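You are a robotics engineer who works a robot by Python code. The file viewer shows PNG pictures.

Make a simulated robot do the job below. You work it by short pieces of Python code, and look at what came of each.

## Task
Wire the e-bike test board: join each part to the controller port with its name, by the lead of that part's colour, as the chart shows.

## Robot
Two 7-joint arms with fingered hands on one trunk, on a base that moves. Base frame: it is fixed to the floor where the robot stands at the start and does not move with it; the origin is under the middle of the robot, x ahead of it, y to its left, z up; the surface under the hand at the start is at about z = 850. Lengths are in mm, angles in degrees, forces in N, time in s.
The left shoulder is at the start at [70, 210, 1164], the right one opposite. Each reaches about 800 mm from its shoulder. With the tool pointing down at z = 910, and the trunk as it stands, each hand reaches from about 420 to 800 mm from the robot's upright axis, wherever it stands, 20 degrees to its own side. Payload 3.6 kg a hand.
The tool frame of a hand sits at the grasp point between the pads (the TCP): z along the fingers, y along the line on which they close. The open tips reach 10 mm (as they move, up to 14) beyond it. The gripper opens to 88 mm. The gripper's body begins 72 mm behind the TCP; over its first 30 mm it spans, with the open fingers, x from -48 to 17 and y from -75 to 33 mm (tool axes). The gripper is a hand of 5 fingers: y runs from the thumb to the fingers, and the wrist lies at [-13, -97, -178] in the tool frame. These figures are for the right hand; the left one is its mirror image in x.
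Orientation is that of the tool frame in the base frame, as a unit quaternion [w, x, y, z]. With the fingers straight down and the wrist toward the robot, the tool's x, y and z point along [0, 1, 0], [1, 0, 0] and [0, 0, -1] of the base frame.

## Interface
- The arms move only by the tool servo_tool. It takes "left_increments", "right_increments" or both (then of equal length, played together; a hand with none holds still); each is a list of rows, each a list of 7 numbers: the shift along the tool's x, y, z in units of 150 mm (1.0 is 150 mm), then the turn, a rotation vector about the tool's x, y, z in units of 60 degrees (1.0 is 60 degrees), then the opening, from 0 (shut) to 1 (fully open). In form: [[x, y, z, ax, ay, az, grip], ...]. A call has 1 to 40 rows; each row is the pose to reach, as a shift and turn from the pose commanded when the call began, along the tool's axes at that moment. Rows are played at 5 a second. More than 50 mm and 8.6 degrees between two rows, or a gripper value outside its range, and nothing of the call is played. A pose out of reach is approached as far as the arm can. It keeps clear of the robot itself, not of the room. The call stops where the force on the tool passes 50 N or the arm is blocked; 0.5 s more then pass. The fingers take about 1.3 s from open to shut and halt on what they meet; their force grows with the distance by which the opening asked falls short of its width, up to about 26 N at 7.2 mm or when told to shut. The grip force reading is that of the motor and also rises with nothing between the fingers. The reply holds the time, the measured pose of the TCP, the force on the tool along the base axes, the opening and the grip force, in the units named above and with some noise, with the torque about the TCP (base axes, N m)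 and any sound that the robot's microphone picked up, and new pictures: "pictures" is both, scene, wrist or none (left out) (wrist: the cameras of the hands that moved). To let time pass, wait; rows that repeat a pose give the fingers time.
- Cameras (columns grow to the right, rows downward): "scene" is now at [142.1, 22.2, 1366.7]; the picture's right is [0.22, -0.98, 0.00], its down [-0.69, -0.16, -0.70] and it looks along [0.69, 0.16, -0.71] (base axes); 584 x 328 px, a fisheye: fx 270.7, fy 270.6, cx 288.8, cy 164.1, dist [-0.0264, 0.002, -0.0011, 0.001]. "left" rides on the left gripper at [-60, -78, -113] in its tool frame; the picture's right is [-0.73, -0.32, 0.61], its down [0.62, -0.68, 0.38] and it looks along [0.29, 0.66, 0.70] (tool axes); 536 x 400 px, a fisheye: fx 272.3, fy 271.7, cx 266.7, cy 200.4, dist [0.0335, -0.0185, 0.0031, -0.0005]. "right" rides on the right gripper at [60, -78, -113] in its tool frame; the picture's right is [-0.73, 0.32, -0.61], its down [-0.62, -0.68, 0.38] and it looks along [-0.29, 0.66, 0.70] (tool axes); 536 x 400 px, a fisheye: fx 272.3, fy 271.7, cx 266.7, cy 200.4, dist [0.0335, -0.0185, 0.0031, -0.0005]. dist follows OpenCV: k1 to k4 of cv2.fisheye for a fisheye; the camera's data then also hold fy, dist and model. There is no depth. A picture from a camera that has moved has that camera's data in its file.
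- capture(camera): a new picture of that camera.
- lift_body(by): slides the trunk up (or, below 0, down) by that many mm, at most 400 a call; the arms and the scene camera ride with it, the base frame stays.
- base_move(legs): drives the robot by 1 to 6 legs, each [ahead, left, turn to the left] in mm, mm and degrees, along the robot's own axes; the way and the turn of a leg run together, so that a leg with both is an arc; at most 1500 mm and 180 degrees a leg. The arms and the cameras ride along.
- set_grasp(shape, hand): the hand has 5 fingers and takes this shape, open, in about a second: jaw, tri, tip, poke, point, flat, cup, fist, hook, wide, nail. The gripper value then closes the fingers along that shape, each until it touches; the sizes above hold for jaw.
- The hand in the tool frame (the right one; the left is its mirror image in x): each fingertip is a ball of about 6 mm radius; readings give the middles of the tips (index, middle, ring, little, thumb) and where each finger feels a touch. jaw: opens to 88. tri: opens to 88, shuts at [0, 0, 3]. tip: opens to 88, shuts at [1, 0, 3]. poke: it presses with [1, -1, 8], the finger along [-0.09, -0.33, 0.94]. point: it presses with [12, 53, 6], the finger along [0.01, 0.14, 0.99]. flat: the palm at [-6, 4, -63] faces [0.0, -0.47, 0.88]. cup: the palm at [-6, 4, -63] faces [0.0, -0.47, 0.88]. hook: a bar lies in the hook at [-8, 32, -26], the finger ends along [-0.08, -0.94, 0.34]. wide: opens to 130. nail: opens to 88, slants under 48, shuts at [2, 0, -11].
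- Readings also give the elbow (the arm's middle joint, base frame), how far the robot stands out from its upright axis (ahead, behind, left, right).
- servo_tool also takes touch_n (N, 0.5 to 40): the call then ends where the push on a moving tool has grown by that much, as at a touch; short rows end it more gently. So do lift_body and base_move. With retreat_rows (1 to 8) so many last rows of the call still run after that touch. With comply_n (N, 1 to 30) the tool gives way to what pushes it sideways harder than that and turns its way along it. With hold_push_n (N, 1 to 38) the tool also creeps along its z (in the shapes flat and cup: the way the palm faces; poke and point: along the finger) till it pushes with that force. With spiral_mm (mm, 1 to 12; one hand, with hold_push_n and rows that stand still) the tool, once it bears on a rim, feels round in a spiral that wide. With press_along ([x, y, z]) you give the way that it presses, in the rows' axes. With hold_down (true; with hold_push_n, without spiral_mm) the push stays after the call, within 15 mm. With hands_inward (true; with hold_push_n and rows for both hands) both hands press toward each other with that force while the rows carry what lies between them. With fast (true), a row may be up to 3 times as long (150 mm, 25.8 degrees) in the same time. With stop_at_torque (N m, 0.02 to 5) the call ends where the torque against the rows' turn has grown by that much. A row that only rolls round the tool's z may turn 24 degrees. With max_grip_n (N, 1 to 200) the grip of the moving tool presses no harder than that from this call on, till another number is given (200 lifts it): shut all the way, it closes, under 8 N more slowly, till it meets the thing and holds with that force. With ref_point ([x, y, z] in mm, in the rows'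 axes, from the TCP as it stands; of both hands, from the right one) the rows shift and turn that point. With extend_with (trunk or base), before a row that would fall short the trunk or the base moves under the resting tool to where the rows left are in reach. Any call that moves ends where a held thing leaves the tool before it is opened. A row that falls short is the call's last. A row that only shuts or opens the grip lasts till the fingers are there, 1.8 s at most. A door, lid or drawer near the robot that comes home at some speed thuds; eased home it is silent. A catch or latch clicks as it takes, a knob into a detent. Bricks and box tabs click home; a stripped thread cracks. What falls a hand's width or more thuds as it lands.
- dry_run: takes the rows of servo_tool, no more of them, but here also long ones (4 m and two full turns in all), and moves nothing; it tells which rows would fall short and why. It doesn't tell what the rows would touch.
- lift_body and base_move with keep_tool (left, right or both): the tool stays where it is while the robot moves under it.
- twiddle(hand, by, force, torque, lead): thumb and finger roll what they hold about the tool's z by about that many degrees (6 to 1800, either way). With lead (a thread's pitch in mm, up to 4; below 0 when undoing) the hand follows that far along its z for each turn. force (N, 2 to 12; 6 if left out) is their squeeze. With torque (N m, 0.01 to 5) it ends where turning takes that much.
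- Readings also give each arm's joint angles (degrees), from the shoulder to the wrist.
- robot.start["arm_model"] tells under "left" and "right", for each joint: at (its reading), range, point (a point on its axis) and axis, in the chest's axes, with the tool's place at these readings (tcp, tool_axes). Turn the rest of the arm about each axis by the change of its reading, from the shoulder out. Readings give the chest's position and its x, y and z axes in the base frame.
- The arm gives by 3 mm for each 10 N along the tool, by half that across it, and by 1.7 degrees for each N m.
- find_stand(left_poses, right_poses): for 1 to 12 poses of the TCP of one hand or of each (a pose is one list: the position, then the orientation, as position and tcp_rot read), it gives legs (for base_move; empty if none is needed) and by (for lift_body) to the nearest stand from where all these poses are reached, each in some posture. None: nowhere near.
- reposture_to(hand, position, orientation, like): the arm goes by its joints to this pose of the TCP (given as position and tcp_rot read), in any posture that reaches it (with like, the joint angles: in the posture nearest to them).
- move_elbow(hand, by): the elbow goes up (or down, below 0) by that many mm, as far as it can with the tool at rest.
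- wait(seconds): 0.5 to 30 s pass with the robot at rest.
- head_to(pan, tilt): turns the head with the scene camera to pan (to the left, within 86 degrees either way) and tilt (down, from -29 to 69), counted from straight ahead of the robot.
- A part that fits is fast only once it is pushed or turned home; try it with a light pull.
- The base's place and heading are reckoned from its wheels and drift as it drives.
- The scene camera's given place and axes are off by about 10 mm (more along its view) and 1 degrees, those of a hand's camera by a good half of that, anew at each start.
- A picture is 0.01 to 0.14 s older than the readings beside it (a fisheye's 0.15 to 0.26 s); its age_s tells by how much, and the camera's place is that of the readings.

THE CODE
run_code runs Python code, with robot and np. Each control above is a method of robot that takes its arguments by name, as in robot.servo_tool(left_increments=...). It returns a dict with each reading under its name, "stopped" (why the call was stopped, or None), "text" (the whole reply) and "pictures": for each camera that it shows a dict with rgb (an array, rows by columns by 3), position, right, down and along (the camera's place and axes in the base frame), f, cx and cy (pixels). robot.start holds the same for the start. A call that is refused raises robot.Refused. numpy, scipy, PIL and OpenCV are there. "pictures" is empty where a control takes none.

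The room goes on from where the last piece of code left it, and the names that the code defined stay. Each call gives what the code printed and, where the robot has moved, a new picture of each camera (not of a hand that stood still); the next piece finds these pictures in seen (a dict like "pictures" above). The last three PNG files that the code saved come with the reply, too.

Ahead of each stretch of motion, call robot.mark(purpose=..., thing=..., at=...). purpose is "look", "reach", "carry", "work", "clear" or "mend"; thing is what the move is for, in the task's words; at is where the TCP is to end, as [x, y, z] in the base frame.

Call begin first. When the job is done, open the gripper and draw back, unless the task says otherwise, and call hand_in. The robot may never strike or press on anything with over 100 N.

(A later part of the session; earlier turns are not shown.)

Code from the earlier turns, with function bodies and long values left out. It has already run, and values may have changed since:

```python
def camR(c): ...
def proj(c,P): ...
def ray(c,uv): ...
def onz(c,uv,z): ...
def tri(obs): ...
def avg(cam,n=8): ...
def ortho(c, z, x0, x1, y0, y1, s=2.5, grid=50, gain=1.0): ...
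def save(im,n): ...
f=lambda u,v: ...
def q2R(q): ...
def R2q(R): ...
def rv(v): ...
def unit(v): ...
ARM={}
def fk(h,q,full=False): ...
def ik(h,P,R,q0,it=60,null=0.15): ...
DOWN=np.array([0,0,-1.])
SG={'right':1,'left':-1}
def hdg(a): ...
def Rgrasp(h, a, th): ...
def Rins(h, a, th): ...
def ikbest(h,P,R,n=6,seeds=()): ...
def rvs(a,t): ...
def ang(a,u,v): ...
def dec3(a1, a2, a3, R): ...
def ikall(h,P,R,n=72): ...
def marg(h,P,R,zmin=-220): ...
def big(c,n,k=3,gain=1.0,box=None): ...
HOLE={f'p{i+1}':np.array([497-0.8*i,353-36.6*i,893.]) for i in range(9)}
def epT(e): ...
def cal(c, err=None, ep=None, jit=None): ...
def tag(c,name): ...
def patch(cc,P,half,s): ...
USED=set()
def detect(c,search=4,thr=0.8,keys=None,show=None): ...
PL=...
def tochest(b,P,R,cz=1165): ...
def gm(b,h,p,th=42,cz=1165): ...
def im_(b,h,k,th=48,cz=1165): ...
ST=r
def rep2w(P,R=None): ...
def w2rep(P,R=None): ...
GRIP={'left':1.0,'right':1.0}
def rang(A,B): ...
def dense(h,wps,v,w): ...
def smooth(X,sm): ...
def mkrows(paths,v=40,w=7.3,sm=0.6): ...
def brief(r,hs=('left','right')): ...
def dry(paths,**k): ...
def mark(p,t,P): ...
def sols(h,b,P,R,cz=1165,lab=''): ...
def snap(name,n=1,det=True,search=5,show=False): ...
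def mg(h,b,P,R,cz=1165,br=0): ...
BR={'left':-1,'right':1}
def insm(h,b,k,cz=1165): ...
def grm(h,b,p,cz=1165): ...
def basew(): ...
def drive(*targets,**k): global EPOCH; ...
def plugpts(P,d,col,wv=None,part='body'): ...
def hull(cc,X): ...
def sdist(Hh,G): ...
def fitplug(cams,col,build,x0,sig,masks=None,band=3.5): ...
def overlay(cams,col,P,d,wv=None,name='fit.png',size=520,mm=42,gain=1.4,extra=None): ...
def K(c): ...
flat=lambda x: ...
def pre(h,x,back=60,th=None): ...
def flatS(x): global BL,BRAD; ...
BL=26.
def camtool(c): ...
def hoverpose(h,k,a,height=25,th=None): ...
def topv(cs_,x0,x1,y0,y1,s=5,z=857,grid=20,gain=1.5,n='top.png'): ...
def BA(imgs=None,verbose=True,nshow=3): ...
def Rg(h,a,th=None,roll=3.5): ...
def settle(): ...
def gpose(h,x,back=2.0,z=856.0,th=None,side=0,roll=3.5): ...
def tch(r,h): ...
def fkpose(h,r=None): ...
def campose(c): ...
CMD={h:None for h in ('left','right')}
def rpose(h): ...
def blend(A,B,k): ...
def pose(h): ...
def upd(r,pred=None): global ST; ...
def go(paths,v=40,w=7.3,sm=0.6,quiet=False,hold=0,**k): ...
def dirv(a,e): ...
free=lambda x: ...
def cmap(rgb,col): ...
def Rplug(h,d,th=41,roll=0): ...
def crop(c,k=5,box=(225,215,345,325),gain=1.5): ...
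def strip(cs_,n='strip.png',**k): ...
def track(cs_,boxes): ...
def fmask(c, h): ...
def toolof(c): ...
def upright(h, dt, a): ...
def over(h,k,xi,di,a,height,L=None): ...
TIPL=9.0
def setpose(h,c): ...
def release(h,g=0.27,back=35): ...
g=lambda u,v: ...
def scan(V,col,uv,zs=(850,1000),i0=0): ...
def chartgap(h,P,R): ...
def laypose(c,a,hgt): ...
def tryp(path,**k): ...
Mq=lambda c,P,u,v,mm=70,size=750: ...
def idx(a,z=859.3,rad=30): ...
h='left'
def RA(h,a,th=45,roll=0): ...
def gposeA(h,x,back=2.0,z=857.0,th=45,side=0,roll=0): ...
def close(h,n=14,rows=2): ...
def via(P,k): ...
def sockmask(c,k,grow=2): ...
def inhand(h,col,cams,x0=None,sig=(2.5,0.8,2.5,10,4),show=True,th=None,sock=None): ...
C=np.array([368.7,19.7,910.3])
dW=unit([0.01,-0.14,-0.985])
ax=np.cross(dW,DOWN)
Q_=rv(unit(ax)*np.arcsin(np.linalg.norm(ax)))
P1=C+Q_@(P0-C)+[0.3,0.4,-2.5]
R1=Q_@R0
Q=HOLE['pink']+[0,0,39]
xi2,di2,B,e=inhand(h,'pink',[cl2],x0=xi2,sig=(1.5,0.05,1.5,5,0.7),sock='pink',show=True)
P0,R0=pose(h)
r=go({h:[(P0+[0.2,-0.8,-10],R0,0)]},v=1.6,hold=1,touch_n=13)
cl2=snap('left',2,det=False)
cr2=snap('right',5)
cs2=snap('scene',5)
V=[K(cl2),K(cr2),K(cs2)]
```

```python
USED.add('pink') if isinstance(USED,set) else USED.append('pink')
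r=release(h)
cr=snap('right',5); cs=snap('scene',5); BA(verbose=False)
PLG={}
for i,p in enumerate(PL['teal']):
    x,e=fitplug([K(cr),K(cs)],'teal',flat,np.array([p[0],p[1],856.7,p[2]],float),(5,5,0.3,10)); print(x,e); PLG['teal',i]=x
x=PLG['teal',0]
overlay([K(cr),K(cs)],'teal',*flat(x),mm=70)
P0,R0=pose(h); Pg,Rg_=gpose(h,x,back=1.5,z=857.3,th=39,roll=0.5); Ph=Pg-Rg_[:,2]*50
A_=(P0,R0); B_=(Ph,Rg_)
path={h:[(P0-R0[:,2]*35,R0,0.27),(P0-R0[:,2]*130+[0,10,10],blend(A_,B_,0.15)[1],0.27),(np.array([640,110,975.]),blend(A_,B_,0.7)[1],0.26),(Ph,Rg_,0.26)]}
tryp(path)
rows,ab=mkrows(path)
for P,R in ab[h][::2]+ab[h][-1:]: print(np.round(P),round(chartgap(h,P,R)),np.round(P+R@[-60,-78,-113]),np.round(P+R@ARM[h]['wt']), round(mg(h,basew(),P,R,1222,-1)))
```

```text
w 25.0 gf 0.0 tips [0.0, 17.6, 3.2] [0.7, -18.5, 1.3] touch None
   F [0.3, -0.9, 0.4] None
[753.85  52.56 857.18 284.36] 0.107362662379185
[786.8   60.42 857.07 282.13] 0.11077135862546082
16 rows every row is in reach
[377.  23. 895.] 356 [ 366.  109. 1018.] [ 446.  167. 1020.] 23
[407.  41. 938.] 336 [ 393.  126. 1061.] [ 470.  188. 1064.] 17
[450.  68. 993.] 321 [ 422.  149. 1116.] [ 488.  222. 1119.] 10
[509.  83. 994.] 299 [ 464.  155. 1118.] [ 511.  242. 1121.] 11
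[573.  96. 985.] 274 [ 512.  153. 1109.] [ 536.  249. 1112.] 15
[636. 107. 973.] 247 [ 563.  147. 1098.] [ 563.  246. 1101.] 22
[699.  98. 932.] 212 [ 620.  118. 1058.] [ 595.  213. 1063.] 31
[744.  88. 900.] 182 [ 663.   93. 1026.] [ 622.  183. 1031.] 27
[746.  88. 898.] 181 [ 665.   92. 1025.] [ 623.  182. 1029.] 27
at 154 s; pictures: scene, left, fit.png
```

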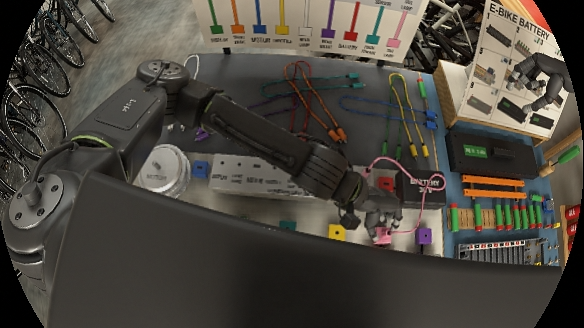

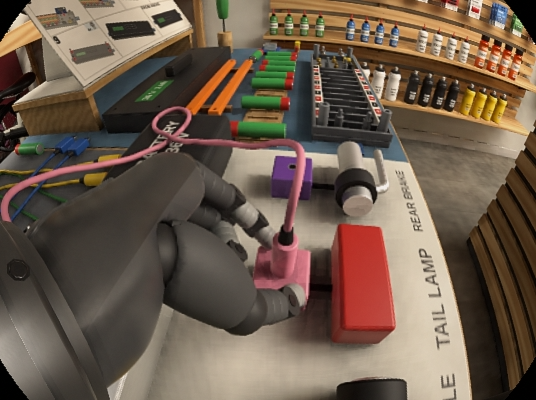

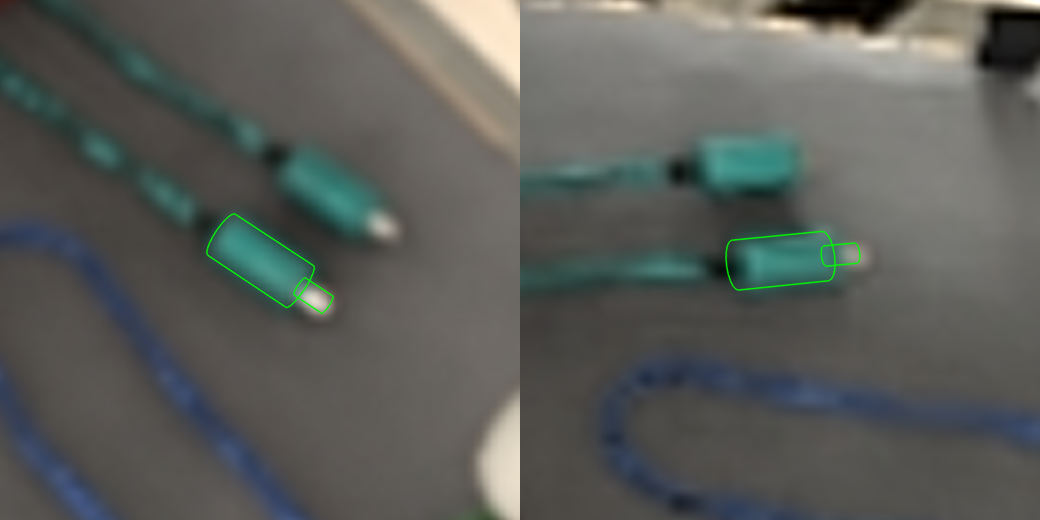

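```python
mark('reach','teal lead, first plug',Pg)
r=go(path); settle()
def look(h,col,x,sig=(3,3,0.3,6),cams=('right','scene'),mm=55):
    c=snap(h,2); o=[snap(n,4) for n in cams]; BA(verbose=False)
    x2,e=fitplug([K(c)],col,flat,np.array(x,float),sig,masks=[fmask(c,h)]); print('fit',x2,round(e,3),'was',x)
    Pt,Rt=toolof(c); print('tool',Pt,'cmd',pose(h)[0],'holes',len(c['obs']))
    overlay([K(c)]+[K(k) for k in o],col,*flat(x2),mm=mm,extra=[Pt+Rt@np.array(ST[h+'_fingertips'][i]) for i in (0,4)],size=440)
    return x2,c,o
x,cl,o=look(h,'teal',PLG['teal',0])
```

```text
t 157.2 stopped: None | base [175.3, 196.6, -9.8] chest z 1218.9
  >> left joints allow a turn about the tool's z of [360.0, -100.0]
  left [745.84  87.13 898.28] F [-0.6, -0.2, 0.3] w 23.9 gf 0.1 q [ 57  26 -83  97  14 -59 122]
fit [757.21  50.43 851.96 282.53] 0.168 was [753.85  52.56 857.18 284.36]
tool [744.02  86.96 899.16] cmd [745.8   86.59 898.1 ] holes 0
at 158 s; pictures: scene, left, fit.png
```

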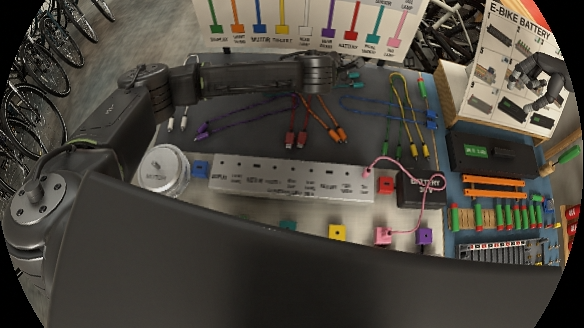

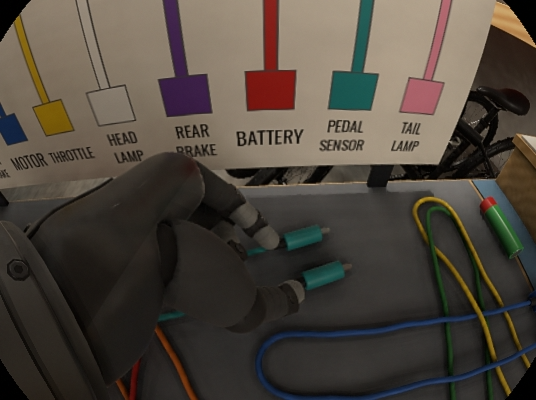

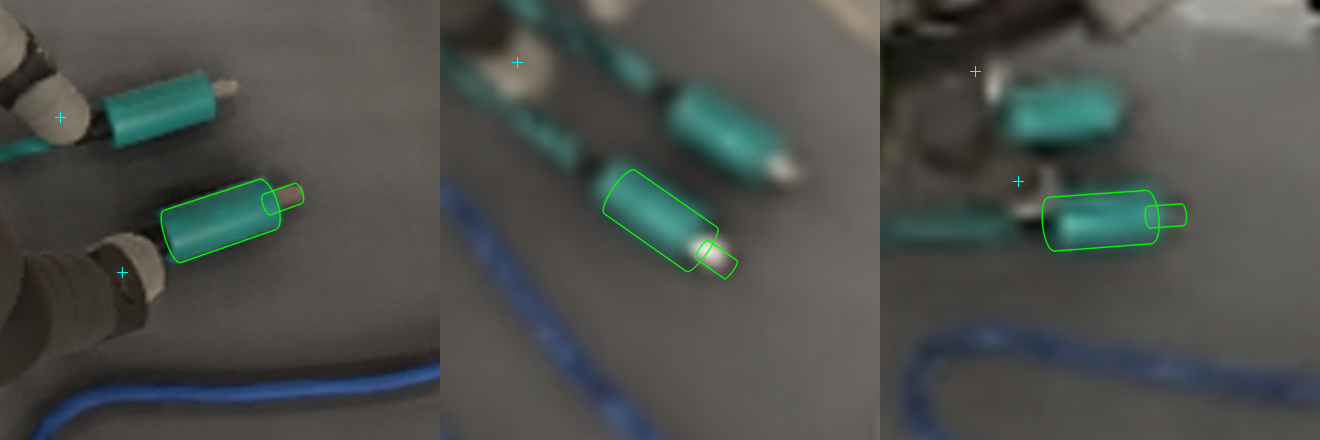

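```python
def refit(h,col,c,x,zc=856.8):
    # plug place from this hand's camera, carried over into the commanded frame
    Pt,Rt=toolof(c); dP=pose(h)[0]-Pt
    x2,e=fitplug([K(c)],col,flat,np.array([x[0],x[1],zc-dP[2]*0.7,x[3]]),(3,3,0.01,6),masks=[fmask(c,h)])
    y=x2.copy(); y[:2]+=dP[:2]*0.7; y[2]=zc; print('refit',x2,round(e,3),'->',y); return y
def slide(h,Pg,Rg_,g=0.24,v=14):
    r=go({h:[(Pg-Rg_[:,2]*10,Rg_,g+0.005),(Pg,Rg_,g)]},v=v,touch_n=2.5,quiet=True); tch(r,h); print('   at',pose(h)[0],'want',Pg,'F',r[h+'_force']); return r
y=refit(h,'teal',cl,PLG['teal',0])
Pg,Rg_=gpose(h,y,back=1.5,z=857.3,th=39,roll=0.5); Pg=Pg+Rg_@[0.7,0,0.7]
r=slide(h,Pg,Rg_); settle()
cl=snap('left',2,det=False); Pt,Rt=toolof(cl)
xi,di,B,e=inhand(h,'teal',[cl],x0=[-4,-0.85,4.6,39,0],sig=(3,3,3,0.1,3)); print(xi,B[0],Pt)
```

```text
refit [754.48  52.37 857.54 282.34] 0.131 -> [755.73  52.11 856.8  282.34]
t 160.7 stopped: stopped in row 7 (left hand): the force on the tool changed by as much as was asked; the commanded pose now lies on the row's line, as far along as the tool got | base [175.3, 196.6, -9.8] chest z 1220.6
  >> left_touch [[4.6, 18.2, 9.1], None, None, None, None]
  >> left joints allow a turn about the tool's z of [130.0, -120.0]
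  >> stopped in row 7 (left hand) the force on the tool changed by as much as was asked; the commanded pose now lies on the row's line, as far along as the tool got
  left [753.41  58.16 859.2 ] F [-0.1, 0.0, 1.2] w 22.1 gf 0.1 q [ 55  20 -84  86  11 -53 122]
   w 22.1 gf 0.1 tips [-0.7, 16.6, 3.0] [0.9, -17.1, 2.5] touch [[4.6, 18.2, 9.1], None, None, None, None]
   at [753.41  58.16 859.2 ] want [755.42  56.86 858.56] F [-0.1, 0.0, 1.2]
[-2.25  3.23 13.65 39.01  2.46] [756.73  50.72 851.35] [751.47  60.09 860.64]
at 161 s; pictures: scene, left, fit.png
```

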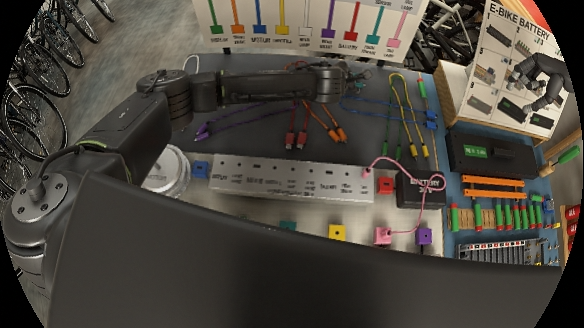

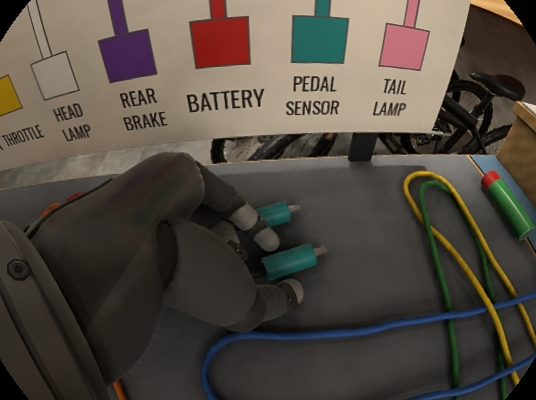

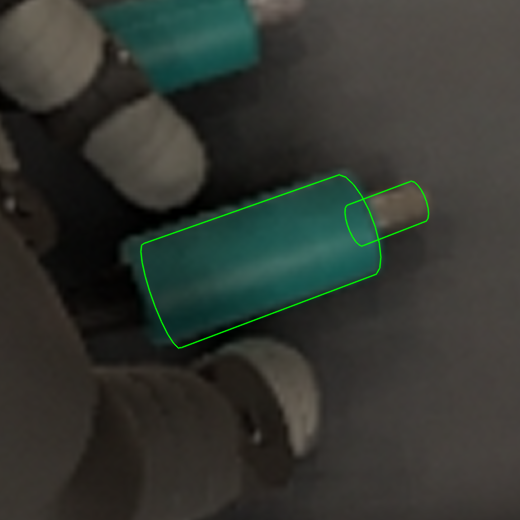

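```python
x2,e=fitplug([K(cl)],'teal',flat,np.array([y[0],y[1],857.8,y[3]]),(3,3,0.01,6),masks=[fmask(cl,h)]); print(x2, Rt.T@(x2[:3]-Pt))
def close(h,n=14,rows=2,up=0.0,sh=(0,0,0)):
    P0,R0=pose(h); d=R0.T@(np.array(sh,float)+[0,0,up])/150
    r=upd(robot.servo_tool(**{h+'_increments':[[*map(float,d),0,0,0,0]]*rows},max_grip_n=n),{h:w2rep(P0+R0@d*150,R0)}); GRIP[h]=0; tch(r,h); print('   F',r[h+'_force'],r['stopped']); return r
sh=(Rt.T@(x2[:3]-Pt)); along=sh@np.array([-np.cos(np.radians(39)),0,np.sin(np.radians(39))]); print('centre along plug',along)
r=close(h,up=0.6,sh=hdg(y[3])*np.clip(along-5.0,-2,2)); r=settle(); tch(r,h)
cl=snap('left',2,det=False)
xi,di,B,e=inhand(h,'teal',[cl],x0=[-3,0,4.2,39,0],sig=(1.5,0.02,1.5,5,0.3)); print(xi,B[0])
```

```text
[752.77  52.37 857.8  286.34] [-4.33 -0.35  7.11]
centre along plug 7.839974207621737
   w 9.4 gf 14.0 tips [-0.7, 8.1, 2.9] [-0.1, -10.6, 2.1] touch [[-0.4, 6.2, 3.0], None, None, None, [0.7, -7.2, 2.9]]
   F [0.0, 0.0, 0.5] None
   w 8.6 gf 13.9 tips [-2.2, 7.3, 2.4] [-0.5, -10.2, 2.0] touch [[-0.1, 5.8, 3.4], None, None, None, [0.4, -7.5, 3.2]]
[-0.94  0.    9.73 39.58  0.28] [755.    50.66 856.29]
at 163 s; pictures: scene, left, fit.png
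```

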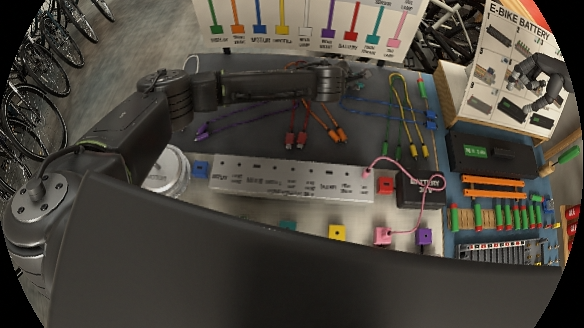

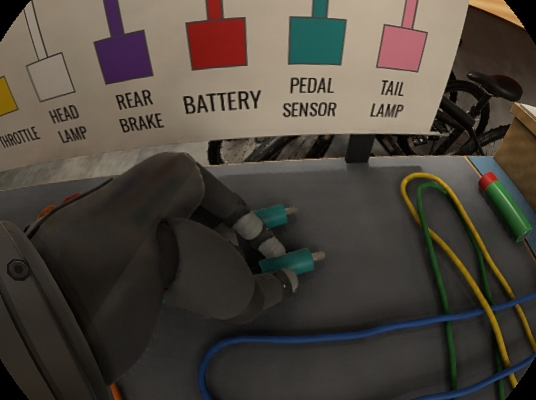

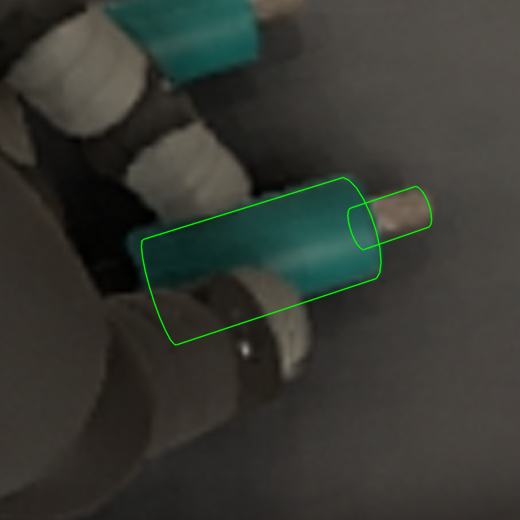

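```python
xi=np.array([-3,-0.85,6.5,39.5,0.]); di=np.array([-np.cos(np.radians(xi[3])),0,np.sin(np.radians(xi[3]))])
def show(path,step=2,**k):
    rows,ab=mkrows(path,**k); b=basew(); cz=ST['chest position'][2]
    for h in ab:
        L=ab[h]; L=L[step//2:-1:step]+L[-1:]
        for P,R in L: print(np.round(P).astype(int),'chart',round(chartgap(h,P,R)),'cam',np.round(P+R@[60*SG[h],-78,-113]).astype(int),'wr',np.round(P+R@ARM[h]['wt']).astype(int),'lf',round((P+R@[-40*SG[h],20,-38])[2]-8),'m',round(mg(h,b,P,R,cz,BR[h])))
P0,R0=pose(h)
for a in (-30,-45,-90):
    Pe,Re=over(h,'p8',xi,di,a,18); print(a,Pe,rang(R0,Re),mg(h,basew(),Pe,Re,1220,-1))
Pe,Re=over(h,'p8',xi,di,-40,18)
path={h:[via(P0+[-4,3,20],0.0),via([680,70,925],0.3),via([570,90,960],0.75),via(Pe+[10,0,15],1),(Pe,Re,0)]}
tryp(path,v=28,w=5.8); show(path,v=28,w=5.8)
```

```text
-30 [485.81  99.5  943.12] 147.0418306501365 3.037092806496048
-45 [486.13 100.27 943.12] 157.37512759289172 6.967039025818082
-90 [488.08 101.79 943.12] 170.79430624848428 30.66118512084614
31 rows every row is in reach
[750  58 873] chart 170 cam [669  66 999] wr [ 631  157 1004] lf 870 m 31
[734  62 890] chart 188 cam [ 642   72 1008] wr [ 614  166 1016] lf 892 m 30
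[717  64 901] chart 206 cam [ 613   80 1008] wr [ 596  177 1020] lf 909 m 29
[700  67 913] chart 223 cam [ 585   90 1007] wr [ 581  188 1024] lf 927 m 29
[682  70 923] chart 237 cam [ 561  103 1005] wr [ 567  199 1030] lf 944 m 32
[664  73 930] chart 250 cam [539 118 999] wr [ 554  210 1033] lf 957 m 31
[645  76 936] chart 262 cam [519 134 993] wr [ 543  220 1036] lf 969 m 28
[627  80 942] chart 273 cam [504 151 988] wr [ 533  230 1040] lf 981 m 24
[609  83 948] chart 282 cam [491 168 984] wr [ 524  239 1046] lf 991 m 21
[590  86 954] chart 292 cam [481 185 983] wr [ 515  246 1054] lf 1001 m 18
[572  90 959] chart 301 cam [474 201 983] wr [ 506  251 1062] lf 1008 m 15
[550  93 959] chart 314 cam [466 215 981] wr [ 494  255 1067] lf 1010 m 12
[528  96 959] chart 328 cam [459 227 980] wr [ 480  257 1072] lf 1009 m 9
[505  99 958] chart 343 cam [452 237 982] wr [ 466  258 1078] lf 1006 m 6
[487 100 944] chart 357 cam [441 240 970] wr [ 450  257 1067] lf 992 m 5
[486 100 943] chart 358 cam [440 240 969] wr [ 449  257 1066] lf 990 m 5
at 163 s; pictures: scene
```

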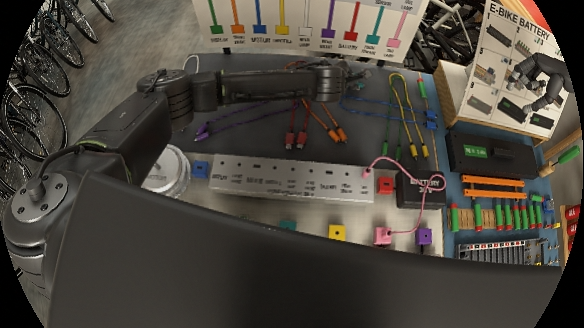

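```python
Pe,Re=over(h,'p8',xi,di,-85,16)
path={h:[via(P0+[-4,3,20],0.0),via([680,70,925],0.3),via([570,90,960],0.75),via(Pe+[10,0,15],1),(Pe,Re,0)]}
ok=tryp(path,v=28,w=6); show(path,3,v=28,w=6)
```

```text
33 rows left hand would fall short: row 15, 16, 17, 18, 19, 20, 21, 22, 23, 24, 25, 26, 27, 28, 29, 30, 31, 32, 33 (row 15: joint 6, 7 at its end (1 is at the shoulder); short by 7.0 mm and 3.0 degrees; anoth
[750  58 873] chart 170 cam [ 672   65 1001] wr [ 632  156 1006] lf 869 m 30
[727  63 895] chart 185 cam [ 674   60 1035] wr [ 619  142 1048] lf 889 m 22
[703  67 910] chart 190 cam [ 683   61 1059] wr [ 615  128 1083] lf 905 m 14
[678  70 925] chart 189 cam [ 693   69 1074] wr [ 618  121 1112] lf 923 m 7
[653  75 934] chart 184 cam [ 699   85 1076] wr [ 624  122 1129] lf 937 m 2
[627  80 942] chart 177 cam [ 700  108 1070] wr [ 631  130 1138] lf 953 m 4
[602  84 950] chart 173 cam [ 692  135 1059] wr [ 636  145 1140] lf 969 m 5
[576  89 958] chart 173 cam [ 673  164 1044] wr [ 636  167 1135] lf 987 m 13
[547  94 959] chart 184 cam [ 641  193 1020] wr [ 625  193 1118] lf 996 m 22
[517  99 957] chart 206 cam [597 219 996] wr [ 602  221 1094] lf 1001 m 31
[489 102 943] chart 233 cam [556 233 968] wr [ 574  239 1065] lf 990 m 28
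[488 102 941] chart 234 cam [555 233 967] wr [ 573  239 1064] lf 988 m 28
at 163 s; pictures: scene
```

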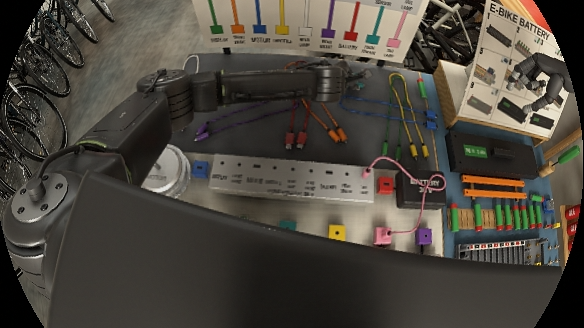

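```python
def rpath(Rs):
    # piecewise geodesic through Rs, by arc share k in 0..1
    L=np.r_[0,np.cumsum([rang(a,b) for a,b in zip(Rs,Rs[1:])])]
    def F(k):
        s=k*L[-1]; i=int(np.clip(np.searchsorted(L,s)-1,0,len(Rs)-2)); t=(s-L[i])/max(L[i+1]-L[i],1e-9)
        return blend((np.zeros(3),Rs[i]),(np.zeros(3),Rs[i+1]),t)[1]
    return F,L[-1]
Rm=blend((P0,R0),(P0,upright(h,di,-55)),0.5)[1]
F_,tot=rpath([R0,Rm,Re]); print(tot)
path={h:[(P0+[-4,3,20],R0,0),(np.array([690,68,920.]),F_(0.25),0),(np.array([635,78,942.]),F_(0.5),0),(np.array([570,90,960.]),F_(0.75),0),(Pe+[10,0,15],Re,0),(Pe,Re,0)]}
ok=tryp(path,v=28,w=6); show(path,3,v=28,w=6)
```

```text
187.28509498190786
36 rows left hand would fall short: row 33 (row 33: the arm would meet the robot's body; short by 5.0 mm and 180.0 degrees; another posture of the arm reaches the last pose; with extend_with the robot looks f
[750  58 873] chart 170 cam [670  66 999] wr [ 631  157 1004] lf 869 m 31
[729  62 894] chart 194 cam [ 630   78 1005] wr [ 608  175 1012] lf 897 m 31
[706  66 909] chart 213 cam [ 591   96 1000] wr [ 590  195 1013] lf 921 m 35
[684  69 922] chart 226 cam [562 119 992] wr [ 578  215 1015] lf 944 m 37
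[663  73 931] chart 231 cam [543 147 981] wr [ 573  234 1014] lf 961 m 34
[642  77 939] chart 231 cam [533 174 971] wr [ 574  250 1018] lf 978 m 32
[619  81 946] chart 226 cam [531 201 964] wr [ 579  265 1023] lf 991 m 31
[594  86 953] chart 218 cam [536 224 961] wr [ 587  273 1030] lf 1001 m 31
[569  90 959] chart 212 cam [546 238 964] wr [ 595  273 1043] lf 1010 m 31
[542  95 958] chart 211 cam [556 244 966] wr [ 596  265 1054] lf 1009 m 31
[515  99 957] chart 217 cam [563 240 974] wr [ 591  250 1069] lf 1006 m 30
[489 102 942] chart 233 cam [555 233 968] wr [ 574  239 1065] lf 989 m 28
[488 102 941] chart 234 cam [555 233 967] wr [ 573  239 1064] lf 988 m 28
at 163 s; pictures: scene
```

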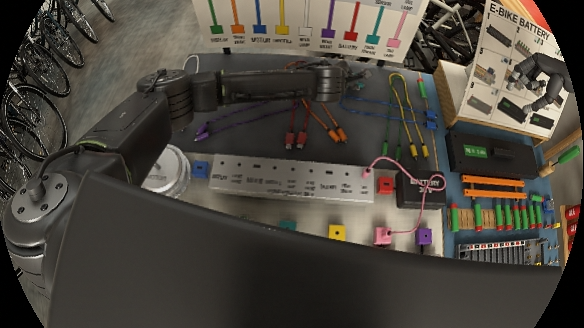

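```python
for a in (-85,-75):
    Pe,Re=over(h,'p8',xi,di,a,15)
    Rm=blend((P0,R0),(P0,upright(h,di,-48)),0.5)[1]
    F_,tot=rpath([R0,Rm,Re]); print(tot)
    path={h:[(P0+[-4,3,20],R0,0),(np.array([690,68,915.]),F_(0.25),0),(np.array([635,78,932.]),F_(0.5),0),(np.array([565,90,944.]),F_(0.78),0),(Pe+[4,0,3],Re,0),(Pe,Re,0)]}
    ok=tryp(path,v=28,w=6)
    if ok: break
show(path,4,v=28,w=6)
```

```text
188.04123858943035
35 rows left hand would fall short: row 33, 34, 35 (row 33: the arm would meet the robot's body; short by 5.0 mm and 174.0 degrees; another posture of the arm reaches the last pose; with extend_with the robot
179.90185972573437
34 rows every row is in reach
[744  60 884] chart 178 cam [ 658   69 1006] wr [ 624  162 1012] lf 882 m 30
[712  65 902] chart 210 cam [ 601   88 1001] wr [ 593  186 1013] lf 913 m 32
[681  70 918] chart 231 cam [558 116 989] wr [ 573  211 1015] lf 941 m 37
[652  75 927] chart 240 cam [531 152 972] wr [ 564  235 1015] lf 962 m 32
[621  80 934] chart 241 cam [521 189 959] wr [ 564  256 1019] lf 978 m 30
[587  86 940] chart 235 cam [524 222 952] wr [ 570  269 1026] lf 989 m 29
[550  92 944] chart 234 cam [533 241 954] wr [ 572  269 1040] lf 994 m 27
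[506  99 943] chart 249 cam [535 245 963] wr [ 559  257 1059] lf 992 m 24
[487 101 940] chart 260 cam [530 243 966] wr [ 547  251 1063] lf 987 m 22
at 163 s; pictures: scene
```

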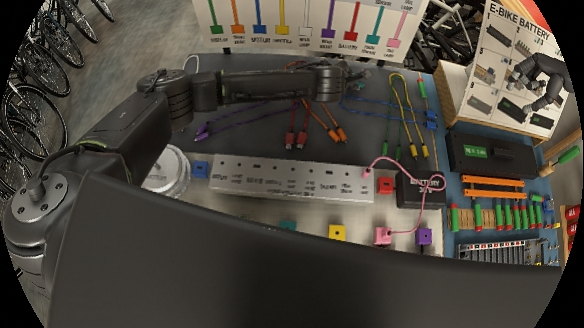

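```python
mark('carry','teal lead, plug to the PEDAL SENSOR port',Pe)
r=go(path,v=28,w=6); tch(r,h); r=settle(); tch(r,h)
def hover(h,col,k,x0,sig=(1.5,0.1,1.5,5,1),cams=('right','scene'),use=None,mm=32,sock=None):
    c=snap(h,2); o=[snap(n,5) for n in cams]; BA(verbose=False)
    xi,di,B,e=inhand(h,col,[c]+([o[i] for i in use] if use else []),x0=x0,sig=sig,sock=sock,show=False)
    L=BL/2+(12 if col in('red','blue') else TIPL)
    print('xi',xi,'e %.2f'%e,'dir',B[1],'tip-hole',B[0]+L*B[1]-HOLE[k],'centre-hole',B[0]-HOLE[k],'tool-cmd',toolof(c)[0]-pose(h)[0],'holes',[len(v['obs']) for v in [c]+o])
    overlay([K(v) for v in [c]+o],col,*B,mm=mm,gain=1.2,extra=[HOLE[k],B[0]-16*B[1]],size=440)
    return xi,di,B,c,o
xi,di,B,cl,o=hover(h,'teal','p8',xi)
big(o[1],'s.png',2.5,1.3,box=(150,20,520,280))
```

```text
t 166.7 stopped: stopped in row 18 (left hand): the held thing left the tool; the commanded pose is now the measured one | base [175.3, 196.6, -9.8] chest z 1221.5
  >> left joints allow a turn about the tool's z of [300.0, -80.0]
  >> stopped in row 18 (left hand) the held thing left the tool; the commanded pose is now the measured one
  left [647.66  73.53 928.3 ] F [0.3, 1.1, -0.6] w 0.0 gf 5.9 q [  67   37 -104  113  -24  -31   91]
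   w 0.0 gf 5.9 tips [-0.9, 4.8, 4.1] [-0.3, -5.8, 3.2] touch None
   w 0.0 gf 14.0 tips [-1.9, 2.0, 2.8] [2.2, -2.6, 2.1] touch None
xi [13.09 -0.86  7.16 44.31 -0.26] e 0.26 dir [-0.39 -0.69 -0.61] tip-hole [162.59 -34.43  12.95] centre-hole [171.07 -19.27  26.45] tool-cmd [-1.17  2.26  0.21] holes [0, 16, 12]
at 167 s; pictures: scene, left, fit.png, s.png
```

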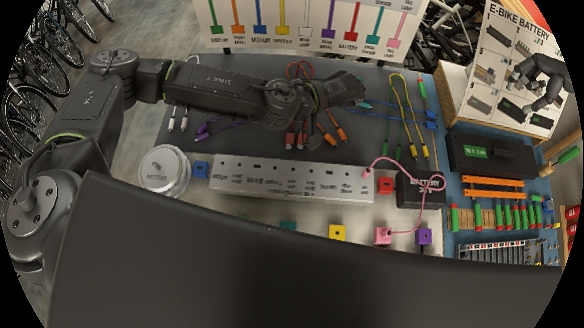

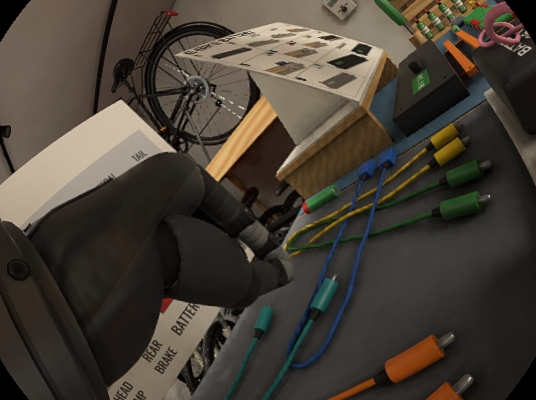

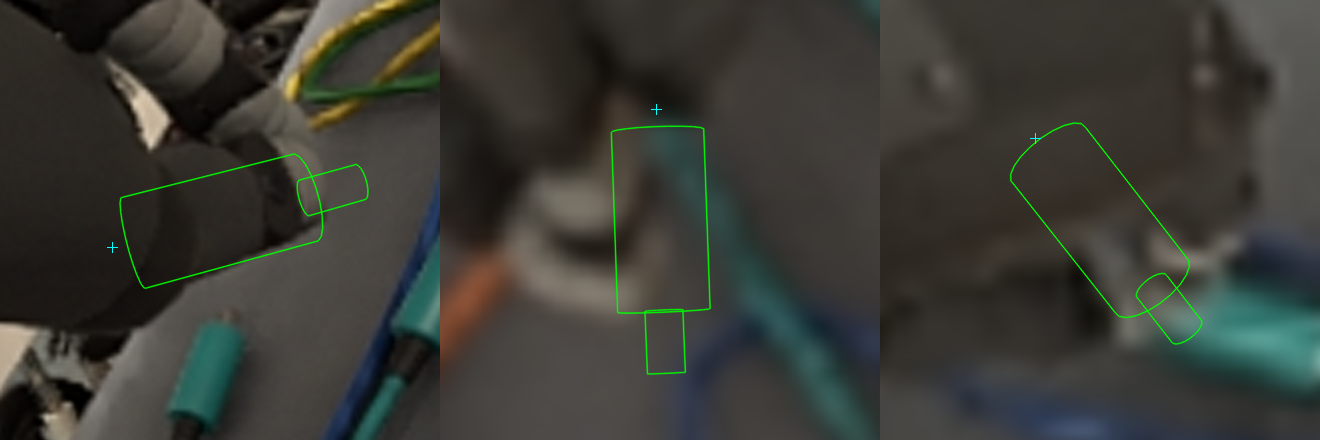

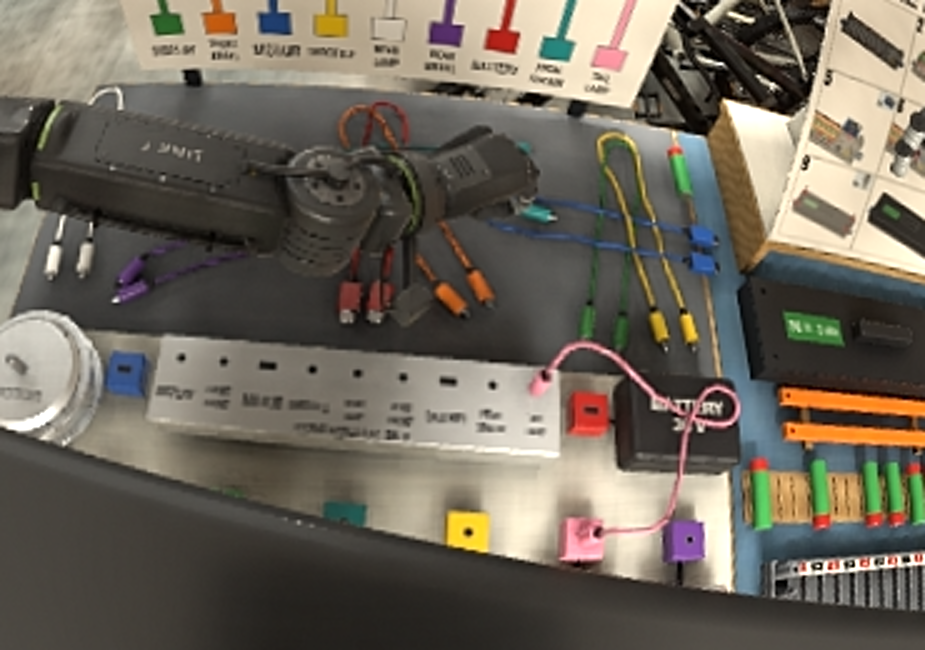

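```python
cl=snap('left',3); cr,cs=o
p=onz(K(cl),[325,295],857)[0]; t=onz(K(cl),[332,278],857)[0]; a0=np.degrees(np.arctan2(t[1]-p[1],t[0]-p[0]))%360
x,e=fitplug([K(cl),K(cr)],'teal',flat,np.array([p[0],p[1],857,a0]),(5,5,0.05,15)); print(x,e)
topv([cl,cr],620,830,-40,200,s=3,z=855,grid=20)
```

```text
[692.23  38.99 857.25 257.13] 0.196824796816022
at 167 s; pictures: top.png
```

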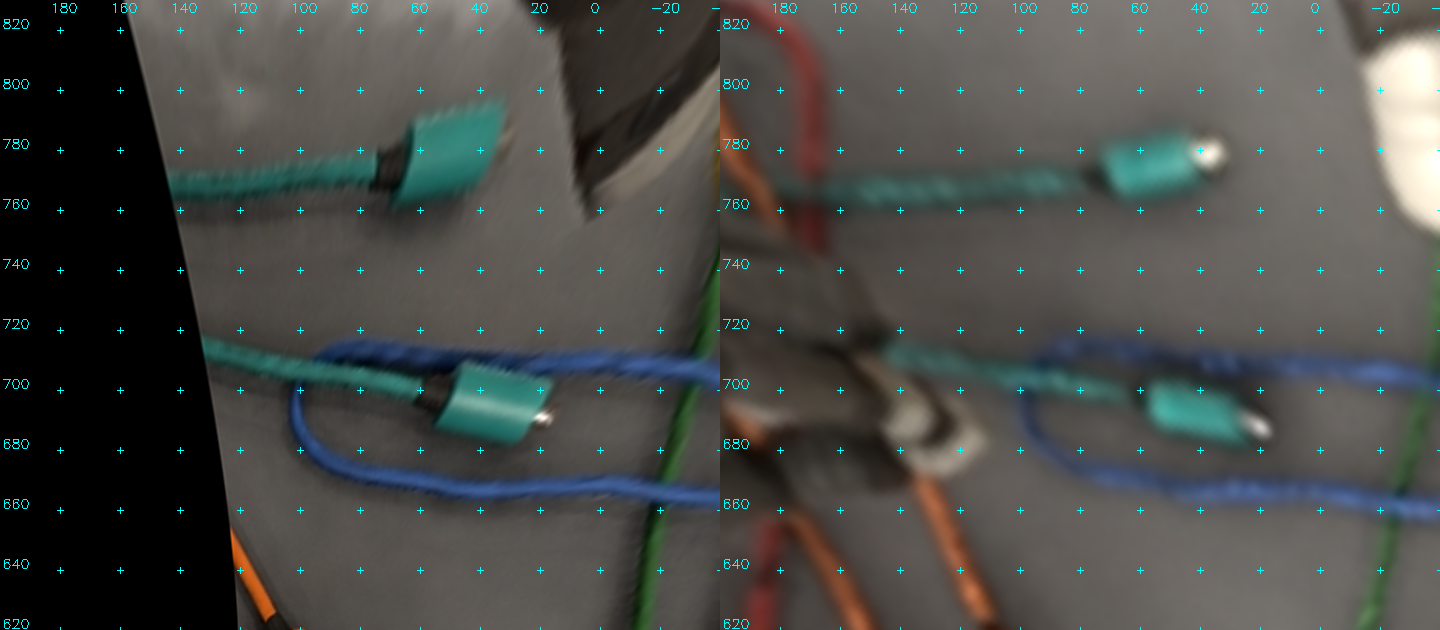

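```python
xf,e=fitplug([K(cl),K(cr)],'teal',free,np.r_[x,0],(5,5,3,15,10)); print(xf,e)
x=np.array([692.3,39,856.8,257.])
GRIP[h]=0.1
P0,R0=pose(h); Pg,Rg_=gpose(h,x,back=1.5,z=857.3,th=39,roll=0,side=-3); Ph=Pg-Rg_[:,2]*42
path={h:[(Ph,Rg_,0.22)]}
if tryp(path):
    mark('mend','teal lead, dropped plug',Pg)
    r=go(path); settle()
    cl=snap(h,2); cr=snap('right',4); BA(verbose=False)
    y=refit(h,'teal',cl,x)
    topv([cl,cr],640,750,-10,120,s=5,z=853,grid=10)
    tch(ST,h)
```

```text
[690.89  40.08 858.42 247.52   7.52] 0.17793055989497503
12 rows every row is in reach
t 170.0 stopped: None | base [175.3, 196.6, -9.8] chest z 1224.2
  >> left joints allow a turn about the tool's z of [120.0, -130.0]
  left [697.38  70.22 891.98] F [0.4, -0.4, 0.2] w 19.4 gf 0.2 q [  69   31 -100   98   24  -33  112]
refit [692.1   39.65 858.45 257.06] 0.197 -> [692.69  38.34 856.8  257.06]
   w 19.4 gf 0.0 tips [0.0, 14.8, 3.6] [0.2, -15.8, 2.2] touch None
at 171 s; pictures: scene, left, top.png
```

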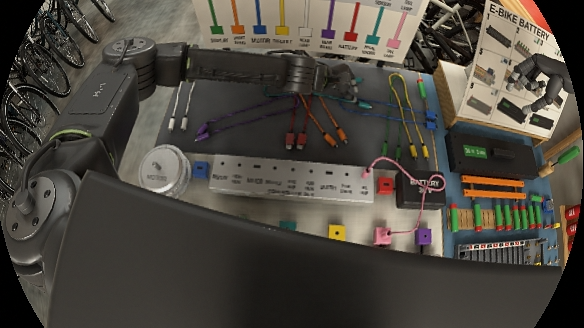

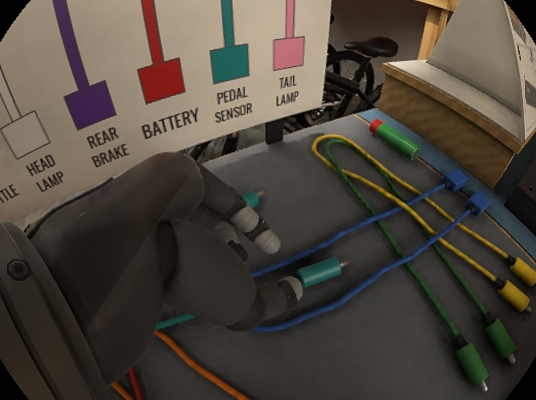

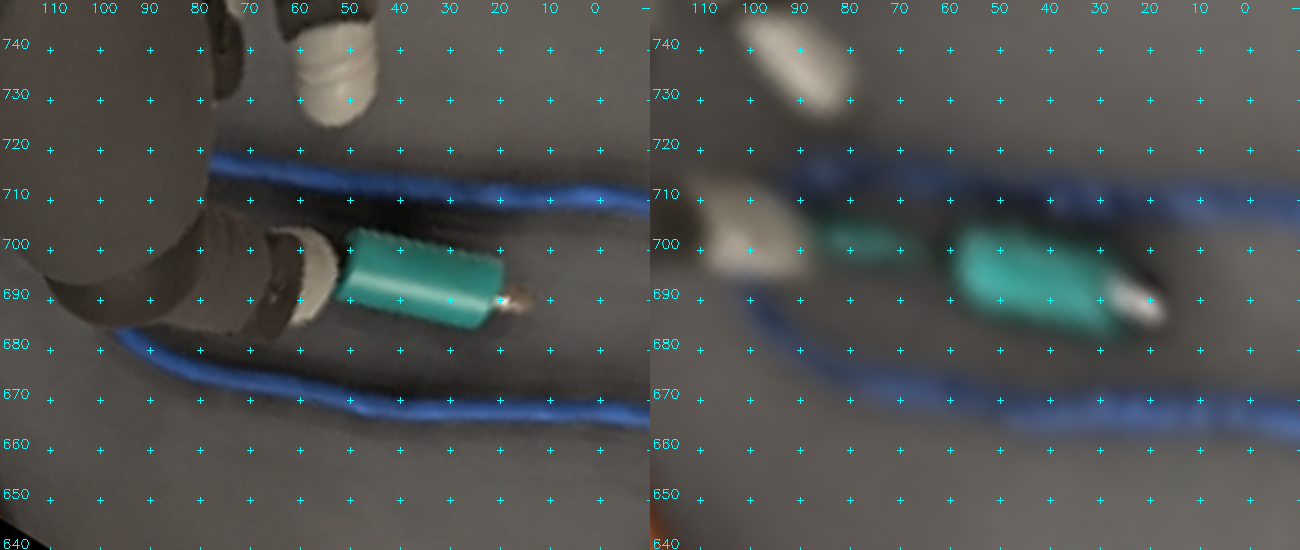

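```python
def closep(h,n=12,push=4,rows=3):
    P0,R0=pose(h)
    r=upd(robot.servo_tool(**{h+'_increments':[[0,0,0,0,0,0,GRIP[h]]]+[[0,0,0,0,0,0,0]]*rows},max_grip_n=n,hold_push_n=push,press_along=[float(v) for v in R0.T@DOWN])); GRIP[h]=0; CMD[h]=rpose(h)
    tch(r,h); print('   F',r[h+'_force'],r['stopped'],pose(h)[0],'t',r['time']); return r
def pinchoff(h,col,c,x0,name='fit.png'):
    # offset of the plug's axis from the pinch line, seen by this hand's camera (+ = farther out)
    xi,di,B,e=inhand(h,col,[c],x0=x0,sig=(2,0.01,2,5,0.3),show=False); Pt,Rt=toolof(c)
    out=np.array([abs(di[2])*-np.sign(di[0]),0,abs(di[0])]); pc=np.array([SG[h]*0.5,0,2.6])
    print('xi',xi,'e %.2f'%e,'out %.1f along %.1f'%((xi[:3]-pc)@out,(xi[:3]-pc)@di))
    overlay([K(c)],col,*B,mm=28,gain=1.6,extra=[Pt+Rt@np.array(t) for t in (ST.get(h+'_touch') or []) if t is not None],size=440,name=name)
    return xi,di
Pg,Rg_=gpose(h,y,back=1.0,z=856.3,th=39,roll=0,side=-1.5)
r=slide(h,Pg,Rg_,g=0.205)
r=closep(h); r=settle(); tch(r,h); print(r['left_force'])
cl=snap('left',2,det=False)
xi,di=pinchoff(h,'teal',cl,[-3,-0.85,4.6,39,0])
```

```text
t 173.4 stopped: stopped in row 6 (left hand): the force on the tool changed by as much as was asked; the commanded pose now lies on the row's line, as far along as the tool got | base [175.3, 196.6, -9.8] chest z 1223.8
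  >> left_touch [[5.4, 16.6, 8.3], None, None, None, [4.7, -16.9, 9.3]]
  >> left joints allow a turn about the tool's z of [110.0, -120.0]
  >> stopped in row 6 (left hand) the force on the tool changed by as much as was asked; the commanded pose now lies on the row's line, as far along as the tool got
  left [693.65  43.27 861.6 ] F [0.1, 0.4, 0.6] w 19.5 gf 0.1 q [  65   25 -100   91   20  -32  114]
   w 19.5 gf 0.1 tips [0.0, 14.8, 3.6] [0.2, -15.8, 2.2] touch [[5.4, 16.6, 8.3], None, None, None, [4.7, -16.9, 9.3]]
   at [693.65  43.27 861.6 ] want [692.83  42.52 858.55] F [0.1, 0.4, 0.6]
   w 8.2 gf 12.0 tips [-3.2, 8.1, 4.5] [-1.6, -11.3, 1.7] touch [[-1.8, 5.1, 4.5], None, None, None, [0.2, -8.9, 3.7]]
   F [0.0, 0.2, 3.7] None [693.35  44.97 859.5 ] t 175.2
   w 8.3 gf 11.7 tips [-3.2, 8.1, 4.5] [-1.6, -11.3, 1.7] touch [[-2.2, 4.7, 3.6], None, None, None, [0.0, -7.5, 4.0]]
[-1.1, 1.0, 3.6]
xi [-3.13 -0.85  8.63 43.79 -0.1 ] e 0.17 out 2.5 along 6.1
at 176 s; pictures: scene, left, fit.png
```

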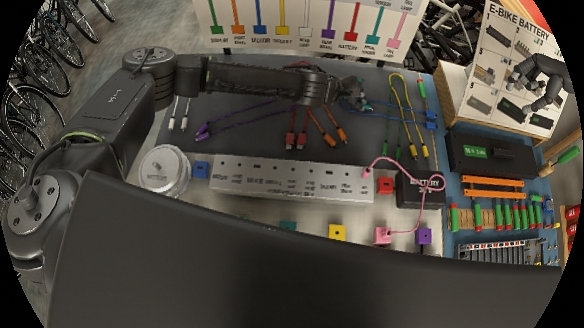

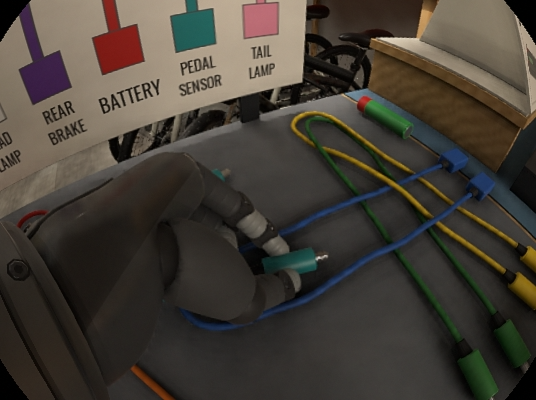

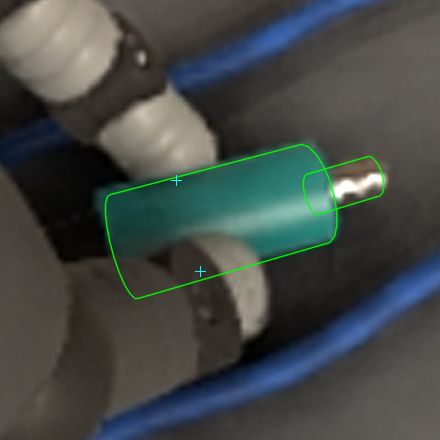

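```python
P0,R0=pose(h)
mark('carry','teal lead, plug to the PEDAL SENSOR port',HOLE['p8']+[0,0,43])
r=go({h:[(P0+[0,0,13],R0,0)]},v=12,quiet=True); tch(r,h)
CS=[]
for i in range(5):
    r=settle(); c=snap('left',2,det=False); CS.append(c)
    x_,d_,B,e=inhand(h,'teal',[c],x0=xi,sig=(2,0.01,2,5,0.3),show=False)
    T=np.array([t for t in (r.get('left_touch') or []) if t is not None])
    print(r['time'],'w',r['left_gripper_width'],'gf',r['left_grasp_force'],x_,'out %.2f'%((x_[:3]-[-.5,0,2.6])@[0.66,0,0.75]),T.mean(0) if len(T) else None,np.mean([r['left_fingertips'][0],r['left_fingertips'][4]],0))
strip([cl]+CS,k=4,box=(235,215,345,305),gain=1.7)
```

```text
w 8.0 gf 5.2 tips [-1.2, 9.9, 3.9] [-1.8, -10.8, 2.2] touch [[-0.2, 6.5, 4.1], None, None, None, [-1.6, -6.8, 3.4]]
177.5 w 8.1 gf 6.0 [-3.02 -0.85  7.43 35.36  2.53] out 1.96 [-1.35 -0.45  3.8 ] [-1.5  -0.45  3.05]
178.3 w 9.1 gf 5.3 [-2.39 -0.85  7.78 36.85  1.23] out 2.63 [-0.05 -0.35  3.6 ] [-0.9  -1.05  2.5 ]
178.8 w 9.1 gf 5.5 [-2.38 -0.85  7.78 36.73  1.09] out 2.64 [-0.2 -0.8  3.9] [-0.9  -1.05  2.5 ]
179.3 w 9.1 gf 5.5 [-2.41 -0.85  7.78 36.89  1.23] out 2.62 [-0.1  -0.85  3.8 ] [-0.9  -1.05  2.5 ]
179.8 w 9.1 gf 5.5 [-2.4  -0.85  7.77 36.82  1.01] out 2.62 [0.3  0.15 3.5 ] [-0.9  -1.05  2.5 ]
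at 180 s; pictures: scene, left, strip.png
```

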